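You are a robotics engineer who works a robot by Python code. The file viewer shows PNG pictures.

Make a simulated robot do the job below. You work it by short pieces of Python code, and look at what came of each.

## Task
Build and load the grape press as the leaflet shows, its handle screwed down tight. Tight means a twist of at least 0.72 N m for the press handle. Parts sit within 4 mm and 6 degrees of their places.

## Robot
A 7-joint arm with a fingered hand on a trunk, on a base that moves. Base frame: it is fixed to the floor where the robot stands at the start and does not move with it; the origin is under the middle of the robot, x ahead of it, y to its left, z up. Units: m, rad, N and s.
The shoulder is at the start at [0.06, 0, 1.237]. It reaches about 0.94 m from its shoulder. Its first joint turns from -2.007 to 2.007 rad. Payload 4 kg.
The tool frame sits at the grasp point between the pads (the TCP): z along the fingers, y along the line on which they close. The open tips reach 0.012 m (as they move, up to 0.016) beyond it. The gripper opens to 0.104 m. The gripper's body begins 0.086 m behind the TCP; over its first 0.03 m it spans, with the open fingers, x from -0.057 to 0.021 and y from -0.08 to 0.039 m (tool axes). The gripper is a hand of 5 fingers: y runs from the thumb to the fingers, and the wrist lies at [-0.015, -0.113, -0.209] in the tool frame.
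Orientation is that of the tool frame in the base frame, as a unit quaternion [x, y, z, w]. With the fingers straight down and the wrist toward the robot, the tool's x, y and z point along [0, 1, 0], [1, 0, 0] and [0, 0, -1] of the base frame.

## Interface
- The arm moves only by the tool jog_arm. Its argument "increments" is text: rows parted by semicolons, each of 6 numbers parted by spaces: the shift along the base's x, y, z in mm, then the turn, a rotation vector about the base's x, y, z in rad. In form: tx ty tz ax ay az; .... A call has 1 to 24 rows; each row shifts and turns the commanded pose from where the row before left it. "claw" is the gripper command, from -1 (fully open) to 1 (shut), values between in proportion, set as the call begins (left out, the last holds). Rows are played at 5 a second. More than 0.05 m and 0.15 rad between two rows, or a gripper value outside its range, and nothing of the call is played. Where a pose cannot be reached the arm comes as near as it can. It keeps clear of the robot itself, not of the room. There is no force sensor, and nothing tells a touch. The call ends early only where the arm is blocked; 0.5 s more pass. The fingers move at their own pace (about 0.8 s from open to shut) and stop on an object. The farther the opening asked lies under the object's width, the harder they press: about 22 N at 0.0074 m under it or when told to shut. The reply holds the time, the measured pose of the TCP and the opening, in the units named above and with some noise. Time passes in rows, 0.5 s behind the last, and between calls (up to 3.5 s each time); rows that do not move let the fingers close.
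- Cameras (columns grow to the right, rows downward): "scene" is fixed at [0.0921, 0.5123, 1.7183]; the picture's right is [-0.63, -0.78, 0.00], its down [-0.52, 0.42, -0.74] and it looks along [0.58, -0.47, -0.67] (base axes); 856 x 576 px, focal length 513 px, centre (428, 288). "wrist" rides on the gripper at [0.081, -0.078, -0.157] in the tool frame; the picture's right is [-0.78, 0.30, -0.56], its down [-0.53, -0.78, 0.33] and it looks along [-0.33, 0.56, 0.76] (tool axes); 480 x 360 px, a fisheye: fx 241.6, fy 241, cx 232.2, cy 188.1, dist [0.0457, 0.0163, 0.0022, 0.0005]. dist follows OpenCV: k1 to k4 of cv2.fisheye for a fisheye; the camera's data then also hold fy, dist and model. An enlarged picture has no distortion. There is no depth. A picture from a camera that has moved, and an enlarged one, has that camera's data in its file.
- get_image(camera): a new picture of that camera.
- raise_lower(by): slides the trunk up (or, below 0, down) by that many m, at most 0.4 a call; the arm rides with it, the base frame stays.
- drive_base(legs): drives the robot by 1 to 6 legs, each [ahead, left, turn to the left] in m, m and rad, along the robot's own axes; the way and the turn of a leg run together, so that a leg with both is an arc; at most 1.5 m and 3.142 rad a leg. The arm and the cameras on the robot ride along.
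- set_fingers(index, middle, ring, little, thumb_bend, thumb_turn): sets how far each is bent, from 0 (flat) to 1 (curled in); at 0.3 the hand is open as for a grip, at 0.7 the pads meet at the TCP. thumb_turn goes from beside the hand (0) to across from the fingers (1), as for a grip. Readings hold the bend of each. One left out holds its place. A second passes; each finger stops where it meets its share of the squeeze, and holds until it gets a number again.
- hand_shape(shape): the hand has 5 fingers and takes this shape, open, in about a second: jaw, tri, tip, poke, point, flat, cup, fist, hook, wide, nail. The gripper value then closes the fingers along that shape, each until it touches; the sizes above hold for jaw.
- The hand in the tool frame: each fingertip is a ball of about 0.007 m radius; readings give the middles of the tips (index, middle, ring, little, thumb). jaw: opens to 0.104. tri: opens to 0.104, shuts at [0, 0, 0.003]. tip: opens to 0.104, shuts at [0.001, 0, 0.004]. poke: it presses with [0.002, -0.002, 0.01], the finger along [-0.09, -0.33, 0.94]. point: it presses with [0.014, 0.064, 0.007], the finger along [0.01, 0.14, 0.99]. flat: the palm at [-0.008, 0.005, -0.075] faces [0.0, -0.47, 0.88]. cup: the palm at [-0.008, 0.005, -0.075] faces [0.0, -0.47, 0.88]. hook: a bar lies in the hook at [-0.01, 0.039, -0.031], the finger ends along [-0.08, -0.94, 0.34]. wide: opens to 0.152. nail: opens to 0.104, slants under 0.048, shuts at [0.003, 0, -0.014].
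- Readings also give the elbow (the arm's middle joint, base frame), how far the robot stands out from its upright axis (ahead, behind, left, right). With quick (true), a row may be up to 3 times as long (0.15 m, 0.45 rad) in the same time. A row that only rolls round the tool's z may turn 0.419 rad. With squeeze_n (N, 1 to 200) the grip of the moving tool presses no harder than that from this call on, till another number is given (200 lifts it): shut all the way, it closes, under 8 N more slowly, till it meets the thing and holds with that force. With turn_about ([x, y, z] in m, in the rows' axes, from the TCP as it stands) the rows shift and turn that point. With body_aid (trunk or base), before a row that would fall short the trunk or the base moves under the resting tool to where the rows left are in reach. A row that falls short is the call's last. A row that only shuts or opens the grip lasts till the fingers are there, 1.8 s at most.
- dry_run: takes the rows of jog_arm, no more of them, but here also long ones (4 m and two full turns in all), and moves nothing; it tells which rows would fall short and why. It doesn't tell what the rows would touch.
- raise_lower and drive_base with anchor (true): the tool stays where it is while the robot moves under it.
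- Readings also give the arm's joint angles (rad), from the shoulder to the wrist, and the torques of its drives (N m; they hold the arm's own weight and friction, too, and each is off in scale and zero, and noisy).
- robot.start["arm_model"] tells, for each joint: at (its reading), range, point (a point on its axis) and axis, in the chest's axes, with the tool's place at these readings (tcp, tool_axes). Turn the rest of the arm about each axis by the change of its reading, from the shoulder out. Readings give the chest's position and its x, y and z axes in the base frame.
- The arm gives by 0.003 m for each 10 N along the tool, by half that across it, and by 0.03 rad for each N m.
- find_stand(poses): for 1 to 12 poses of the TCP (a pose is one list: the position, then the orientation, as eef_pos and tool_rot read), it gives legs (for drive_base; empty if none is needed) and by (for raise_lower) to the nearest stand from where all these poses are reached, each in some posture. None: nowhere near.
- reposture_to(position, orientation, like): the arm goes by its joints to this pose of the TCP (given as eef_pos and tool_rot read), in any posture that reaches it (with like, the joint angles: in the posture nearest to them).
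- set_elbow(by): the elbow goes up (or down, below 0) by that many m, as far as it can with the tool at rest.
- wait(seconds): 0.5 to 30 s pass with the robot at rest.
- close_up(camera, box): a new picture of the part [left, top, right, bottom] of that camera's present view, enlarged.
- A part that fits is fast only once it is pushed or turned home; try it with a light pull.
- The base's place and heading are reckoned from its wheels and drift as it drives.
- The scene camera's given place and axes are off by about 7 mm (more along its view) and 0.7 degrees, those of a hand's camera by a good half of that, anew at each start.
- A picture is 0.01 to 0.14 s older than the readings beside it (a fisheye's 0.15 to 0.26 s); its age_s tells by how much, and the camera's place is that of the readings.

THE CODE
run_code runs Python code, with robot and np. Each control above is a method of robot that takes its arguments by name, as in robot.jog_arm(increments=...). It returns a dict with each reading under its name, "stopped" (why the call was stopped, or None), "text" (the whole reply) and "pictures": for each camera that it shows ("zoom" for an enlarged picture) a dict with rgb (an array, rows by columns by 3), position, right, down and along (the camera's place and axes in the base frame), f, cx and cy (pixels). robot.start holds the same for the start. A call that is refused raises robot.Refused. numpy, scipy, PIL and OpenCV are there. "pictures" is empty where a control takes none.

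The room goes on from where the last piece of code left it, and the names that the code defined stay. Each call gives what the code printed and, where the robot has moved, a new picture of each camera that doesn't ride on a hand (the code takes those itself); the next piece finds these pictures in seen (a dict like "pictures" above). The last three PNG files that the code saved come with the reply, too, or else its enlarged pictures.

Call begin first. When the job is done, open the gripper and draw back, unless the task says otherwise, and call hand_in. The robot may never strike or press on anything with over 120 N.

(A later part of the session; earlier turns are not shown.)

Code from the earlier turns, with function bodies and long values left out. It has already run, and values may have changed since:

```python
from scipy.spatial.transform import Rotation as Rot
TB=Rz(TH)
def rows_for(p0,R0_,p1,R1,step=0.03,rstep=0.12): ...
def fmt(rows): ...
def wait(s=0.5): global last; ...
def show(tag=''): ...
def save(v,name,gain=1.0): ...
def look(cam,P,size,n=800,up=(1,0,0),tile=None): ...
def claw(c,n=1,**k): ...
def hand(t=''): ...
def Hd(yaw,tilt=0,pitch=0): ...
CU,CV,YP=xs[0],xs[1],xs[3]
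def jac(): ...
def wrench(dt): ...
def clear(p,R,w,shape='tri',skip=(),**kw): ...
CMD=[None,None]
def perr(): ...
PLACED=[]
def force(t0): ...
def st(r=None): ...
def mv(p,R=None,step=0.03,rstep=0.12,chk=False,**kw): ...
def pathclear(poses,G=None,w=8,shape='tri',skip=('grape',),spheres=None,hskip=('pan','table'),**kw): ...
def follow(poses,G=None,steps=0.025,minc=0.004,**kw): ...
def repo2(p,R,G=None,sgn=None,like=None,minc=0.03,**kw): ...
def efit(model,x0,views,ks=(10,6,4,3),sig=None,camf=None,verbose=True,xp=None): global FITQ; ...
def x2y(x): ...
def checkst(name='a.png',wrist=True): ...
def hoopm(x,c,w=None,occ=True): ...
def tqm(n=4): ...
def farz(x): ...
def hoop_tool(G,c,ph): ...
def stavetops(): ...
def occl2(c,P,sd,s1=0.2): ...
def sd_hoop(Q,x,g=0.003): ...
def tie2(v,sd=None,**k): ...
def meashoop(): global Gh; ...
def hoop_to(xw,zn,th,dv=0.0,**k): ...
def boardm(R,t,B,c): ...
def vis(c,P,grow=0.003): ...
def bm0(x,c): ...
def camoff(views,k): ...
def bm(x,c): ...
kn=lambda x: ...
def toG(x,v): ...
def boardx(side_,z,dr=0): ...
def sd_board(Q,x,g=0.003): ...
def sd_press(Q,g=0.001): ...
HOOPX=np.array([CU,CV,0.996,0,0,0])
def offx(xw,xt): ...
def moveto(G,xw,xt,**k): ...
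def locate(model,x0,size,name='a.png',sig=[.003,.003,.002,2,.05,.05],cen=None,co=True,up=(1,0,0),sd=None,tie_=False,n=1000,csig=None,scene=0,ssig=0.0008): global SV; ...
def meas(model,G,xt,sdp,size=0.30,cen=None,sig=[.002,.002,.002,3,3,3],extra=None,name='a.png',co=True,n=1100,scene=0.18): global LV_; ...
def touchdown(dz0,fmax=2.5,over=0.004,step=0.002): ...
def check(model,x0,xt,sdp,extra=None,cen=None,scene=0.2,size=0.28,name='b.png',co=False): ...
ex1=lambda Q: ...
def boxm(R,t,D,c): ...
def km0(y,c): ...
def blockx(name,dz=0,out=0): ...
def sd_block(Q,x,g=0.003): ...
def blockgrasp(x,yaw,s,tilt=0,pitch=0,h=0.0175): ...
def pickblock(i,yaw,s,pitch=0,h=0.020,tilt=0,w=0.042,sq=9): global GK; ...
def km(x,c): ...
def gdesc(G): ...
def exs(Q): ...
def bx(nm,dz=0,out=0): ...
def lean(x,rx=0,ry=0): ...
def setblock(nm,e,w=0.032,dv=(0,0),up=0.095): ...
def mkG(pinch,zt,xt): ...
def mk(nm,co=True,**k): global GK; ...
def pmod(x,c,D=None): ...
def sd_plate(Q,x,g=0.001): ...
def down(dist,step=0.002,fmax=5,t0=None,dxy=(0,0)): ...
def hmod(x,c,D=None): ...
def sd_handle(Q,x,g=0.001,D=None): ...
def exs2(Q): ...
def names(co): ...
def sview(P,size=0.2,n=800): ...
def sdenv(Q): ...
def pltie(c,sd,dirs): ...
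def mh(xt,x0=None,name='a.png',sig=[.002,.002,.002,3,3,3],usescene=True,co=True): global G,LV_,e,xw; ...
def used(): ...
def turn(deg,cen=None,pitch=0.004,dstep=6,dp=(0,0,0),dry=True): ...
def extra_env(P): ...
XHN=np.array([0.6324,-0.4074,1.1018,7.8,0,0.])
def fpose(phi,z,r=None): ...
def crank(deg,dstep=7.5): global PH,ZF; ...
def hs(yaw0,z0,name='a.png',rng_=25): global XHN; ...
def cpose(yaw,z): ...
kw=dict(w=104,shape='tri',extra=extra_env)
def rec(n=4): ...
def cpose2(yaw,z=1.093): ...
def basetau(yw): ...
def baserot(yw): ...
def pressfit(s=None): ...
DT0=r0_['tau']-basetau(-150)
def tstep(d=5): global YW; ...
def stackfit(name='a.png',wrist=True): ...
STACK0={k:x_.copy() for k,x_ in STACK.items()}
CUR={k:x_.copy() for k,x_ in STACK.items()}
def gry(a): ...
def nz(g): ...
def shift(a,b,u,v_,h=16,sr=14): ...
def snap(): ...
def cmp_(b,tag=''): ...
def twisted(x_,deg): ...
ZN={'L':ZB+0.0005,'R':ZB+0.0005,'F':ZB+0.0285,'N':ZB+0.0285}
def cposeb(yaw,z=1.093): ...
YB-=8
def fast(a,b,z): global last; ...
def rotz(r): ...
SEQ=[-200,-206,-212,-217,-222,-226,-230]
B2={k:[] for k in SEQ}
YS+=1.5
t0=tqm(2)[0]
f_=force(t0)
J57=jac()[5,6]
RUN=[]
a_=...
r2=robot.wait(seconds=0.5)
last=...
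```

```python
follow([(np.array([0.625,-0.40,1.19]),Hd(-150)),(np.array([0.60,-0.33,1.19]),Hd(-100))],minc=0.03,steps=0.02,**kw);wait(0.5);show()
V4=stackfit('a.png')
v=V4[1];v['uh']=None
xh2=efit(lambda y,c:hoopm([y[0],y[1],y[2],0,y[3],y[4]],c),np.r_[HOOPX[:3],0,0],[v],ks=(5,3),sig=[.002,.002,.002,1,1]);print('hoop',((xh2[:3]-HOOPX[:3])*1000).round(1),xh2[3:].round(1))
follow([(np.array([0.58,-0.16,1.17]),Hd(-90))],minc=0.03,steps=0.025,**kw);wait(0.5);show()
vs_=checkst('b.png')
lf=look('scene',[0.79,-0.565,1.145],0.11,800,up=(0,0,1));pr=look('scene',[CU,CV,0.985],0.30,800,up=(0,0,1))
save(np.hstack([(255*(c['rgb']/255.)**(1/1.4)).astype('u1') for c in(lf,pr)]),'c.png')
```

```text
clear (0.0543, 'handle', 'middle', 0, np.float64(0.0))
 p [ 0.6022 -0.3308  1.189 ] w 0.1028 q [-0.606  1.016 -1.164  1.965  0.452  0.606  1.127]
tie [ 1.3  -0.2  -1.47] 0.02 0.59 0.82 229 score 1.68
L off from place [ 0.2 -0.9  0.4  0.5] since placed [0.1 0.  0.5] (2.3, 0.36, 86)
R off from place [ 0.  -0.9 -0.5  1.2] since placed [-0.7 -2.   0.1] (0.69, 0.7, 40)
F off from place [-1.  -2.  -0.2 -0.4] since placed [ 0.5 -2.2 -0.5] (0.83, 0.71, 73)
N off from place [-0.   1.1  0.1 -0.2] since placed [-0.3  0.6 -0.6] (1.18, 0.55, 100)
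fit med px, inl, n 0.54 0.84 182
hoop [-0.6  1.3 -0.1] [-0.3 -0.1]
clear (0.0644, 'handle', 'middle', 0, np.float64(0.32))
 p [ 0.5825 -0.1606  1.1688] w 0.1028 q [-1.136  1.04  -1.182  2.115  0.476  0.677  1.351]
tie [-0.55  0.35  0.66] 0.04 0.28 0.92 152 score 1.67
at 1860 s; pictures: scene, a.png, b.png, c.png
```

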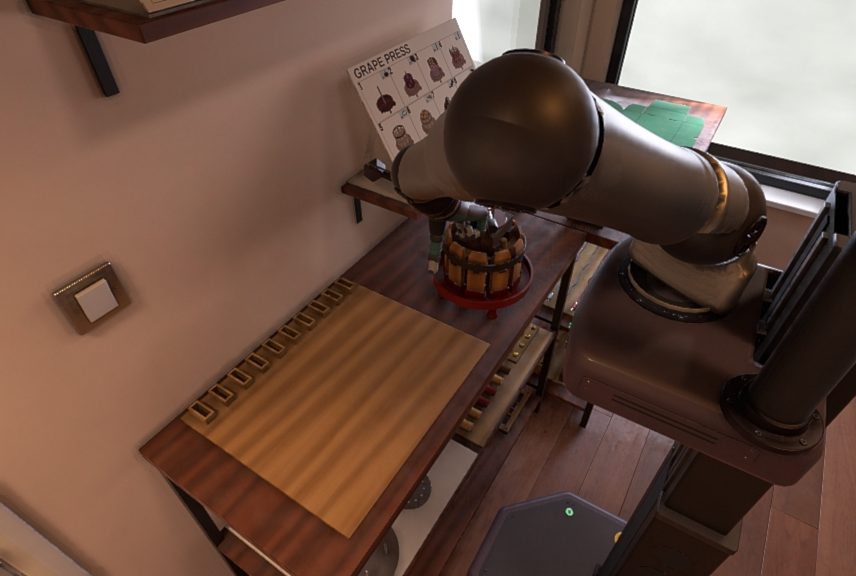

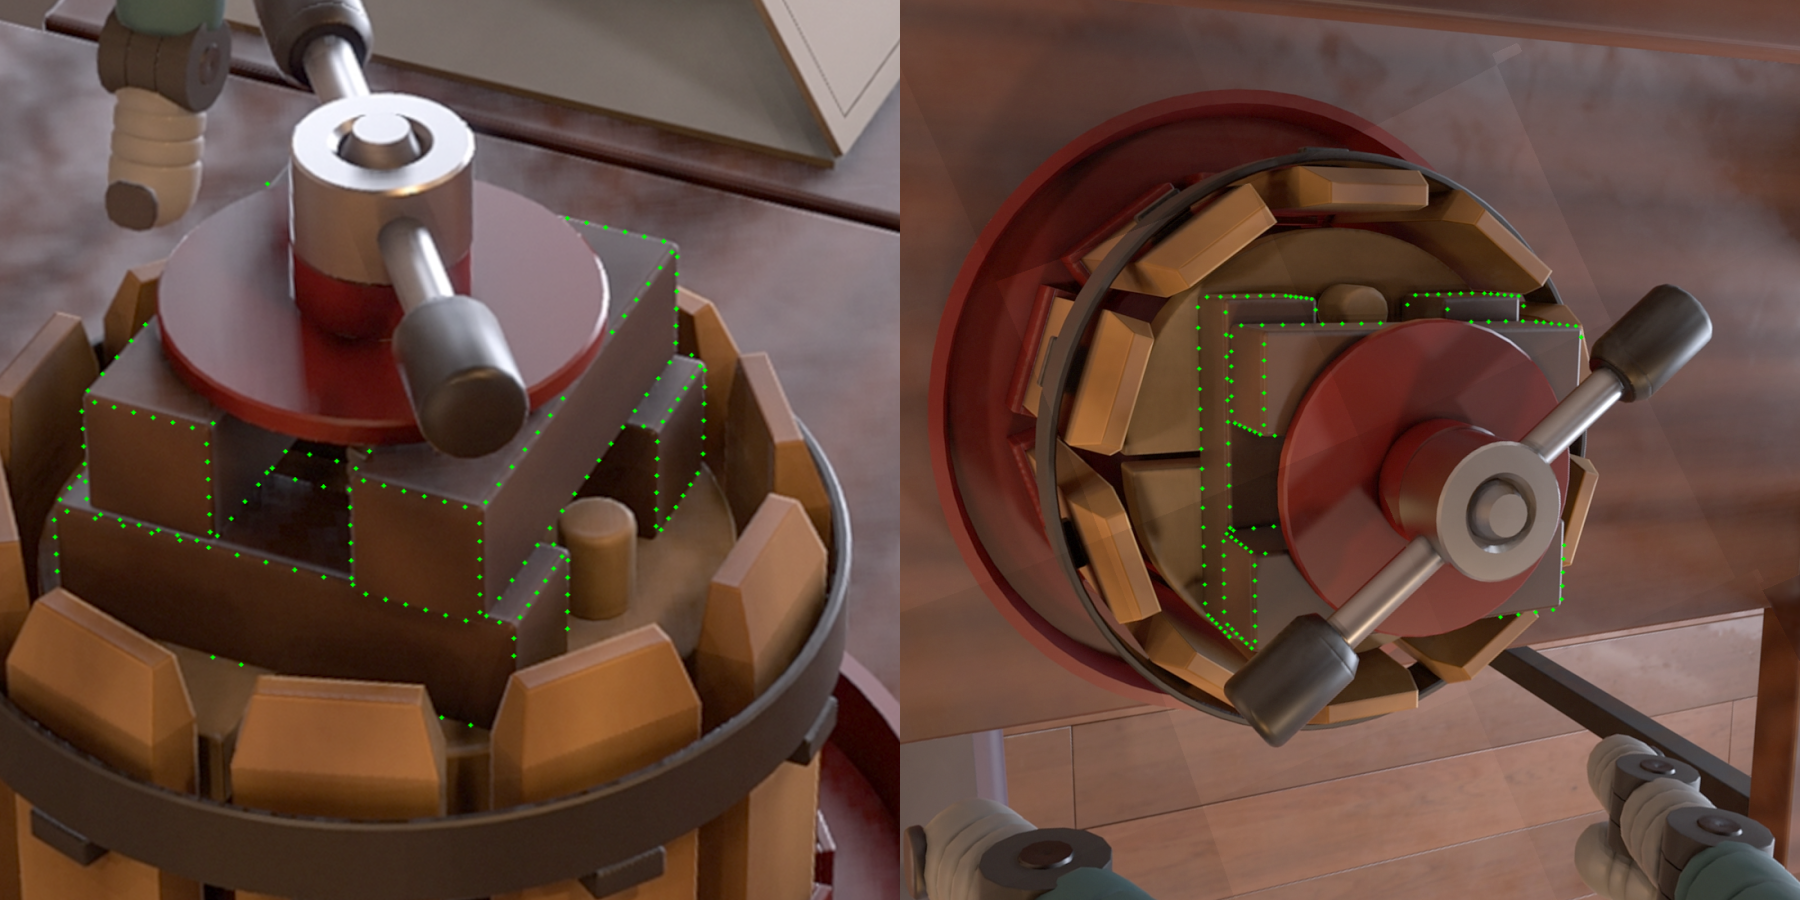

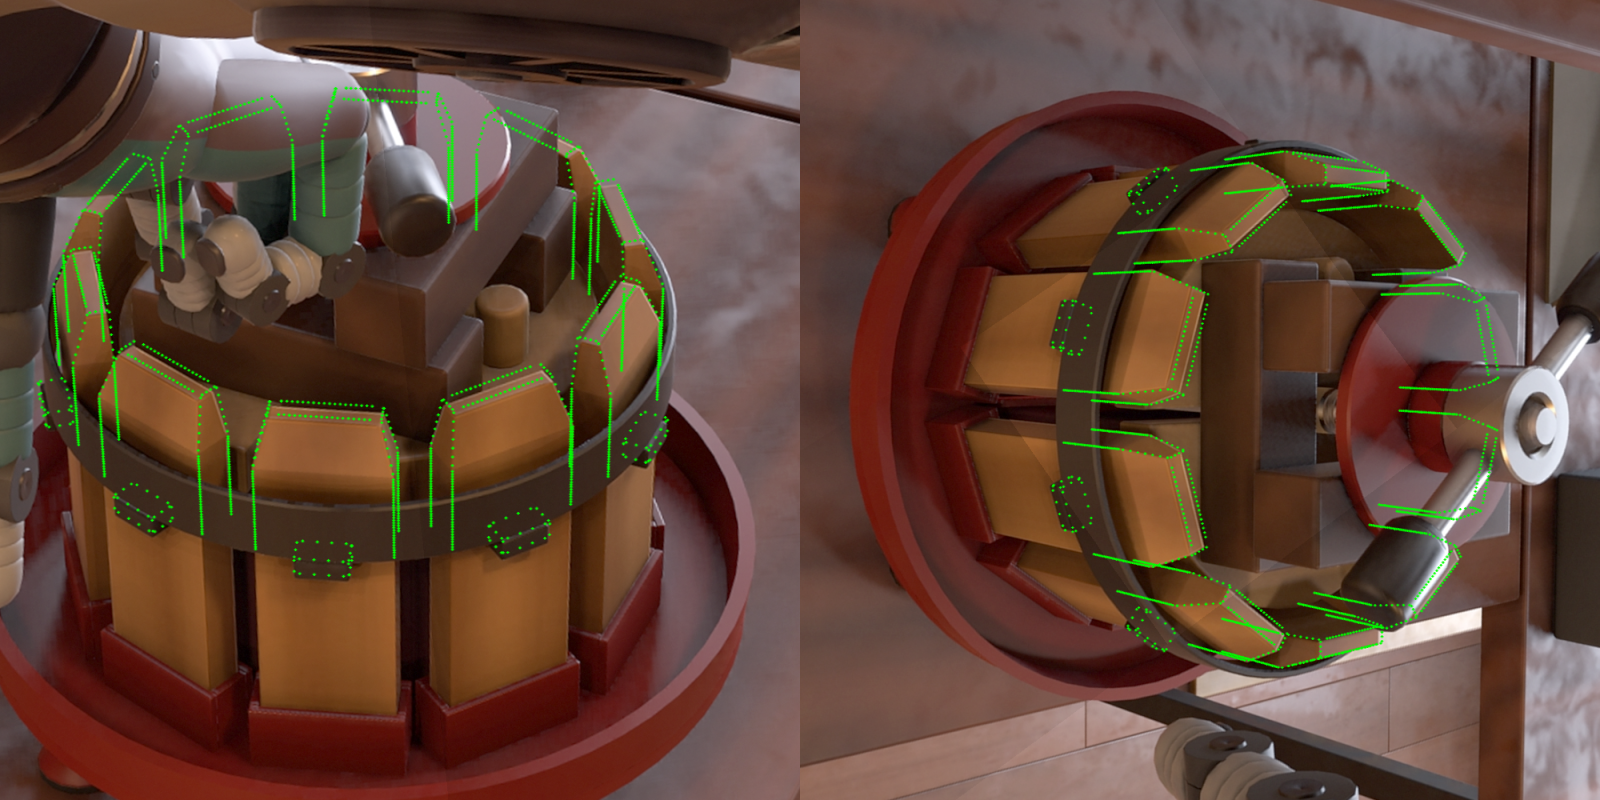

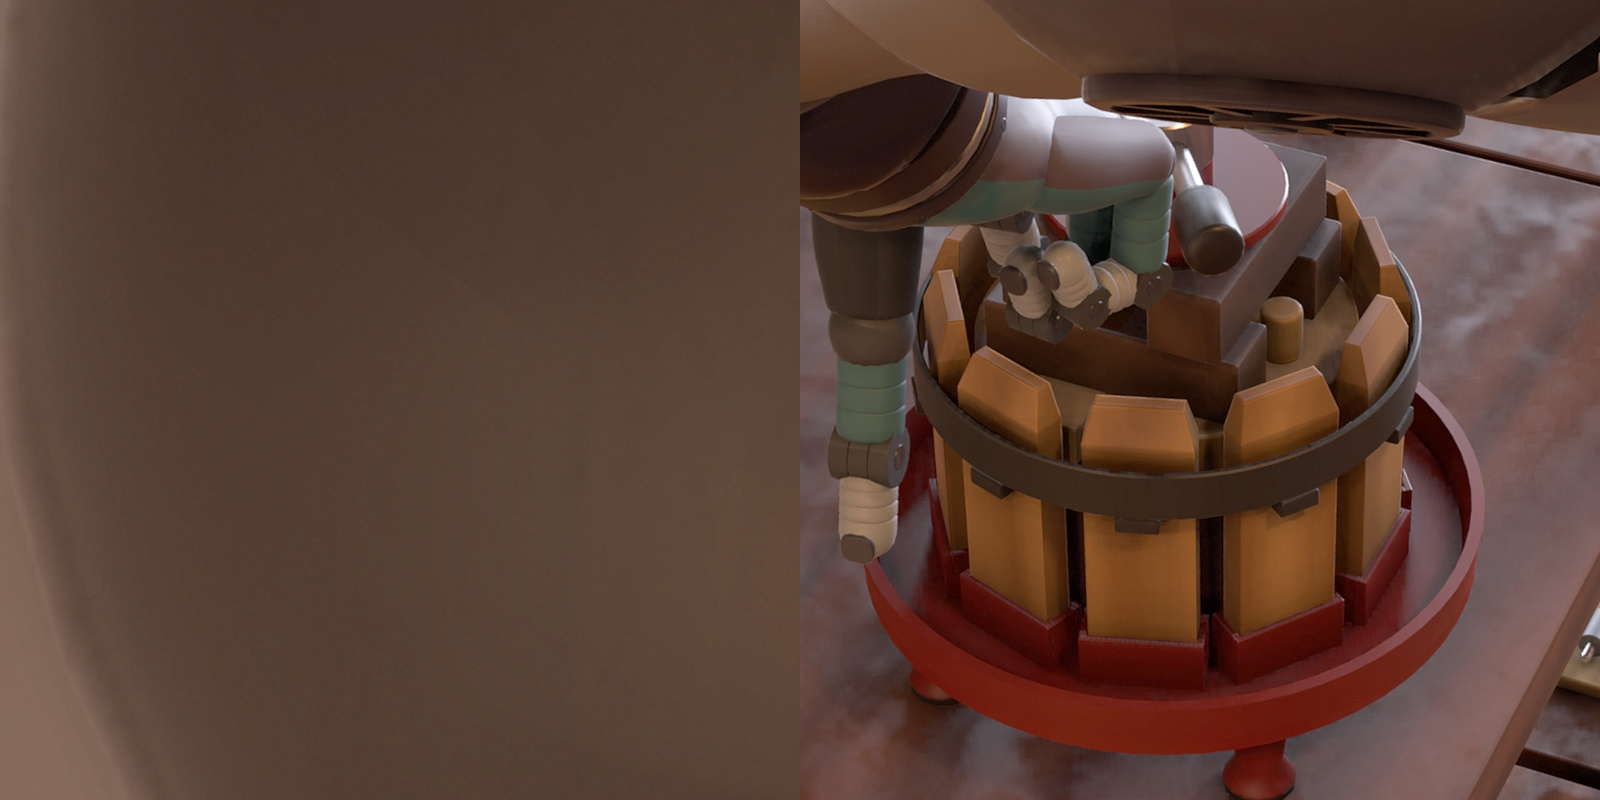

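```python
lf=look('wrist',[0.80,-0.60,1.16],0.22,800,up=(0,0,1))
follow([(np.array([0.62,-0.02,1.12]),Hd(-70))],minc=0.05,steps=0.025,**kw);show()
repo2(np.array([0.64,0.10,1.08]),Hd(0),sgn=-1,minc=0.06,**kw)
claw(-1.0,2);wait(20.0);hand();show()
hs(XHN[3],1.0877,None,rng_=4);cmp_(snap(),'final');print('press',pressfit()[0])
lf2=look('scene',[0.795,-0.585,1.145],0.14,800,up=(0,0,1));pr=look('scene',[CU,CV,0.995],0.30,800,up=(0,0,1))
save(np.hstack([(255*(c['rgb']/255.)**(1/1.4)).astype('u1') for c in(lf2,pr)]),'a.png')
s0=robot.start['pictures']['scene']['rgb'];s1=robot.get_image(camera='scene')['pictures']['scene']['rgb'];save(np.vstack([s0,s1]),'b.png',1.3)
```

```text
clear (0.1232, 'handle', 'middle', 0, np.float64(0.0))
 p [ 0.6229 -0.02    1.1169] w 0.1028 q [-1.323  1.176 -1.037  1.929  0.513  0.653  1.408]
repo clear (0.1422, 'table', 'middle', 6, np.float64(1.0)) [-0.5895  0.8369 -0.      2.023   0.9252 -0.4389 -0.3746]
repo p [0.6395 0.099  1.0794] w 0.1028 q [-0.597  0.836 -0.005  2.025  0.929 -0.436 -0.37 ]
 w 0.1028 bend [0.31, 0.3, 0.95, 0.96, 0.3, 0.97] tips [[10, 57, 3], [-8, 58, 4], [-24, -7, -57], [-36, -8, -62], [0, -59, 2]]
 p [0.6394 0.0989 1.0791] w 0.1028 q [-0.595  0.836 -0.003  2.025  0.923 -0.438 -0.367]
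handle z 1.0878 yaw -233.3 (0.92, 0.75, 157)
final {'N corner': (-1.4, 1.8), 'F corner': (-0.2, 0.6), 'F in': (-0.4, 0.6), 'L left': (0.2, 1.3), 'L right': (0.6, 0.7), 'knob': (0.3, 0.6)}
press [ 0.44 -1.59 -0.13]
at 1885 s; pictures: scene, a.png, b.png
```

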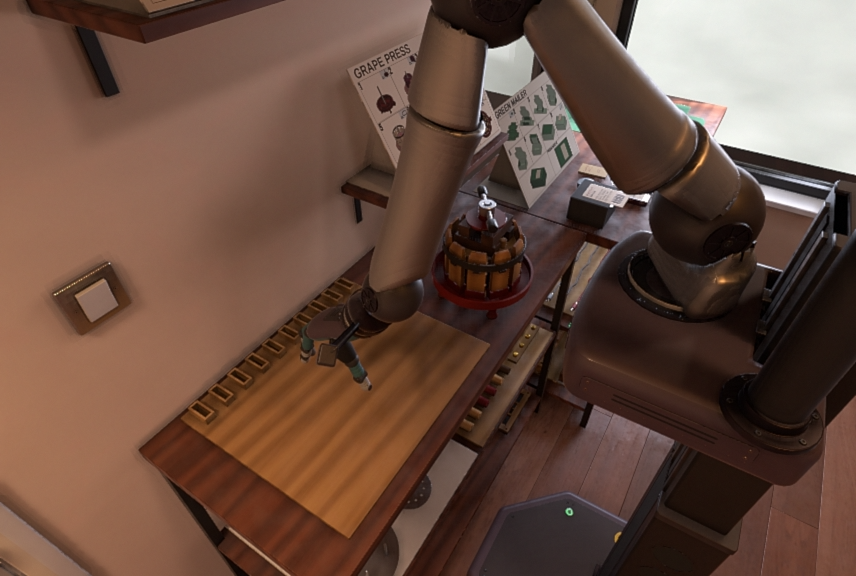

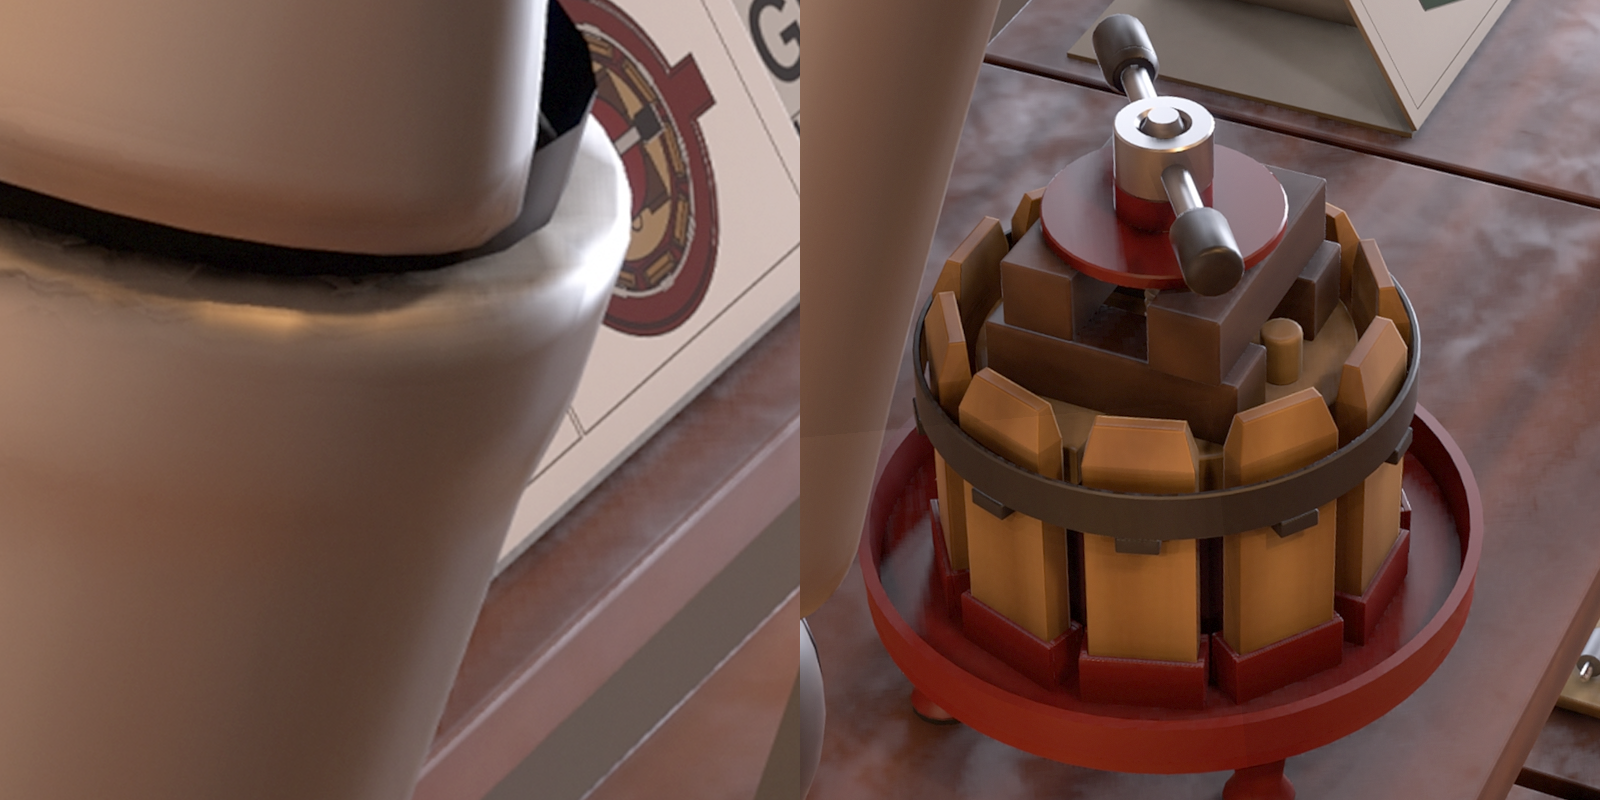

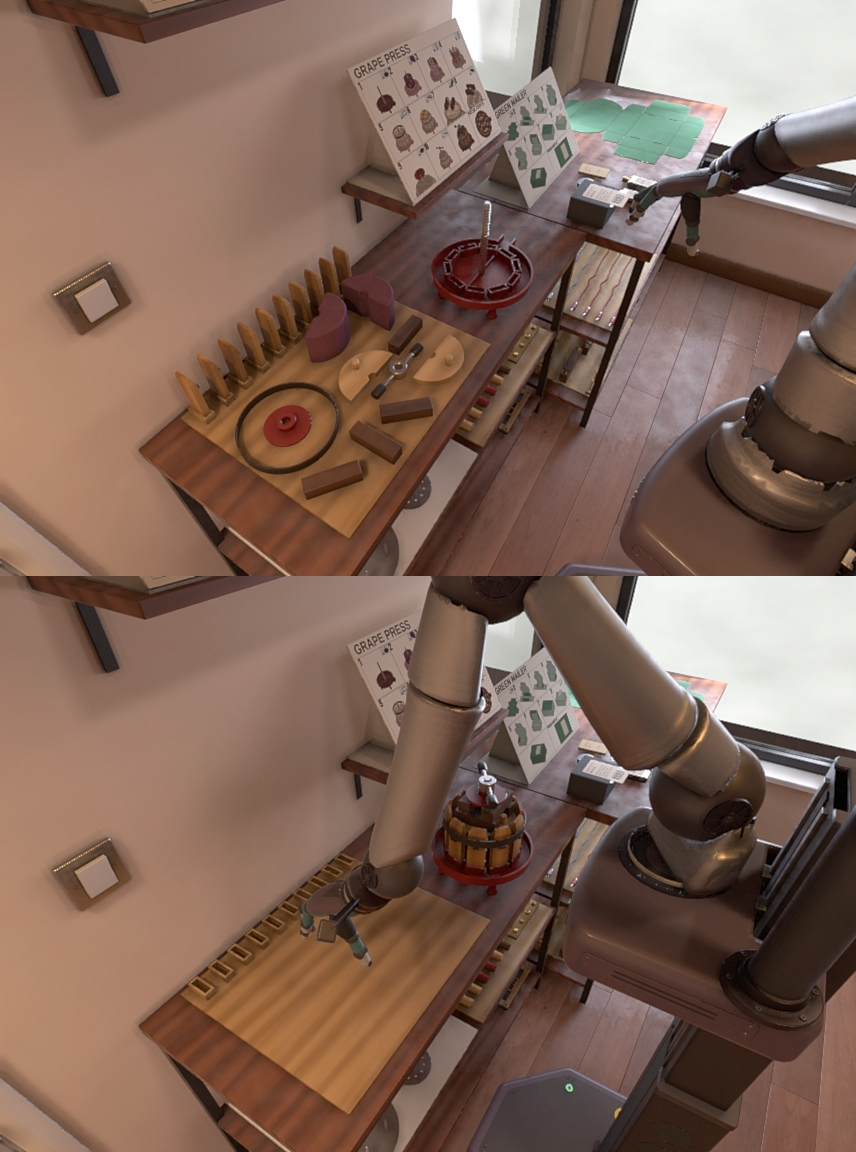

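Request:
hand_in()

```text
Handed in.
```

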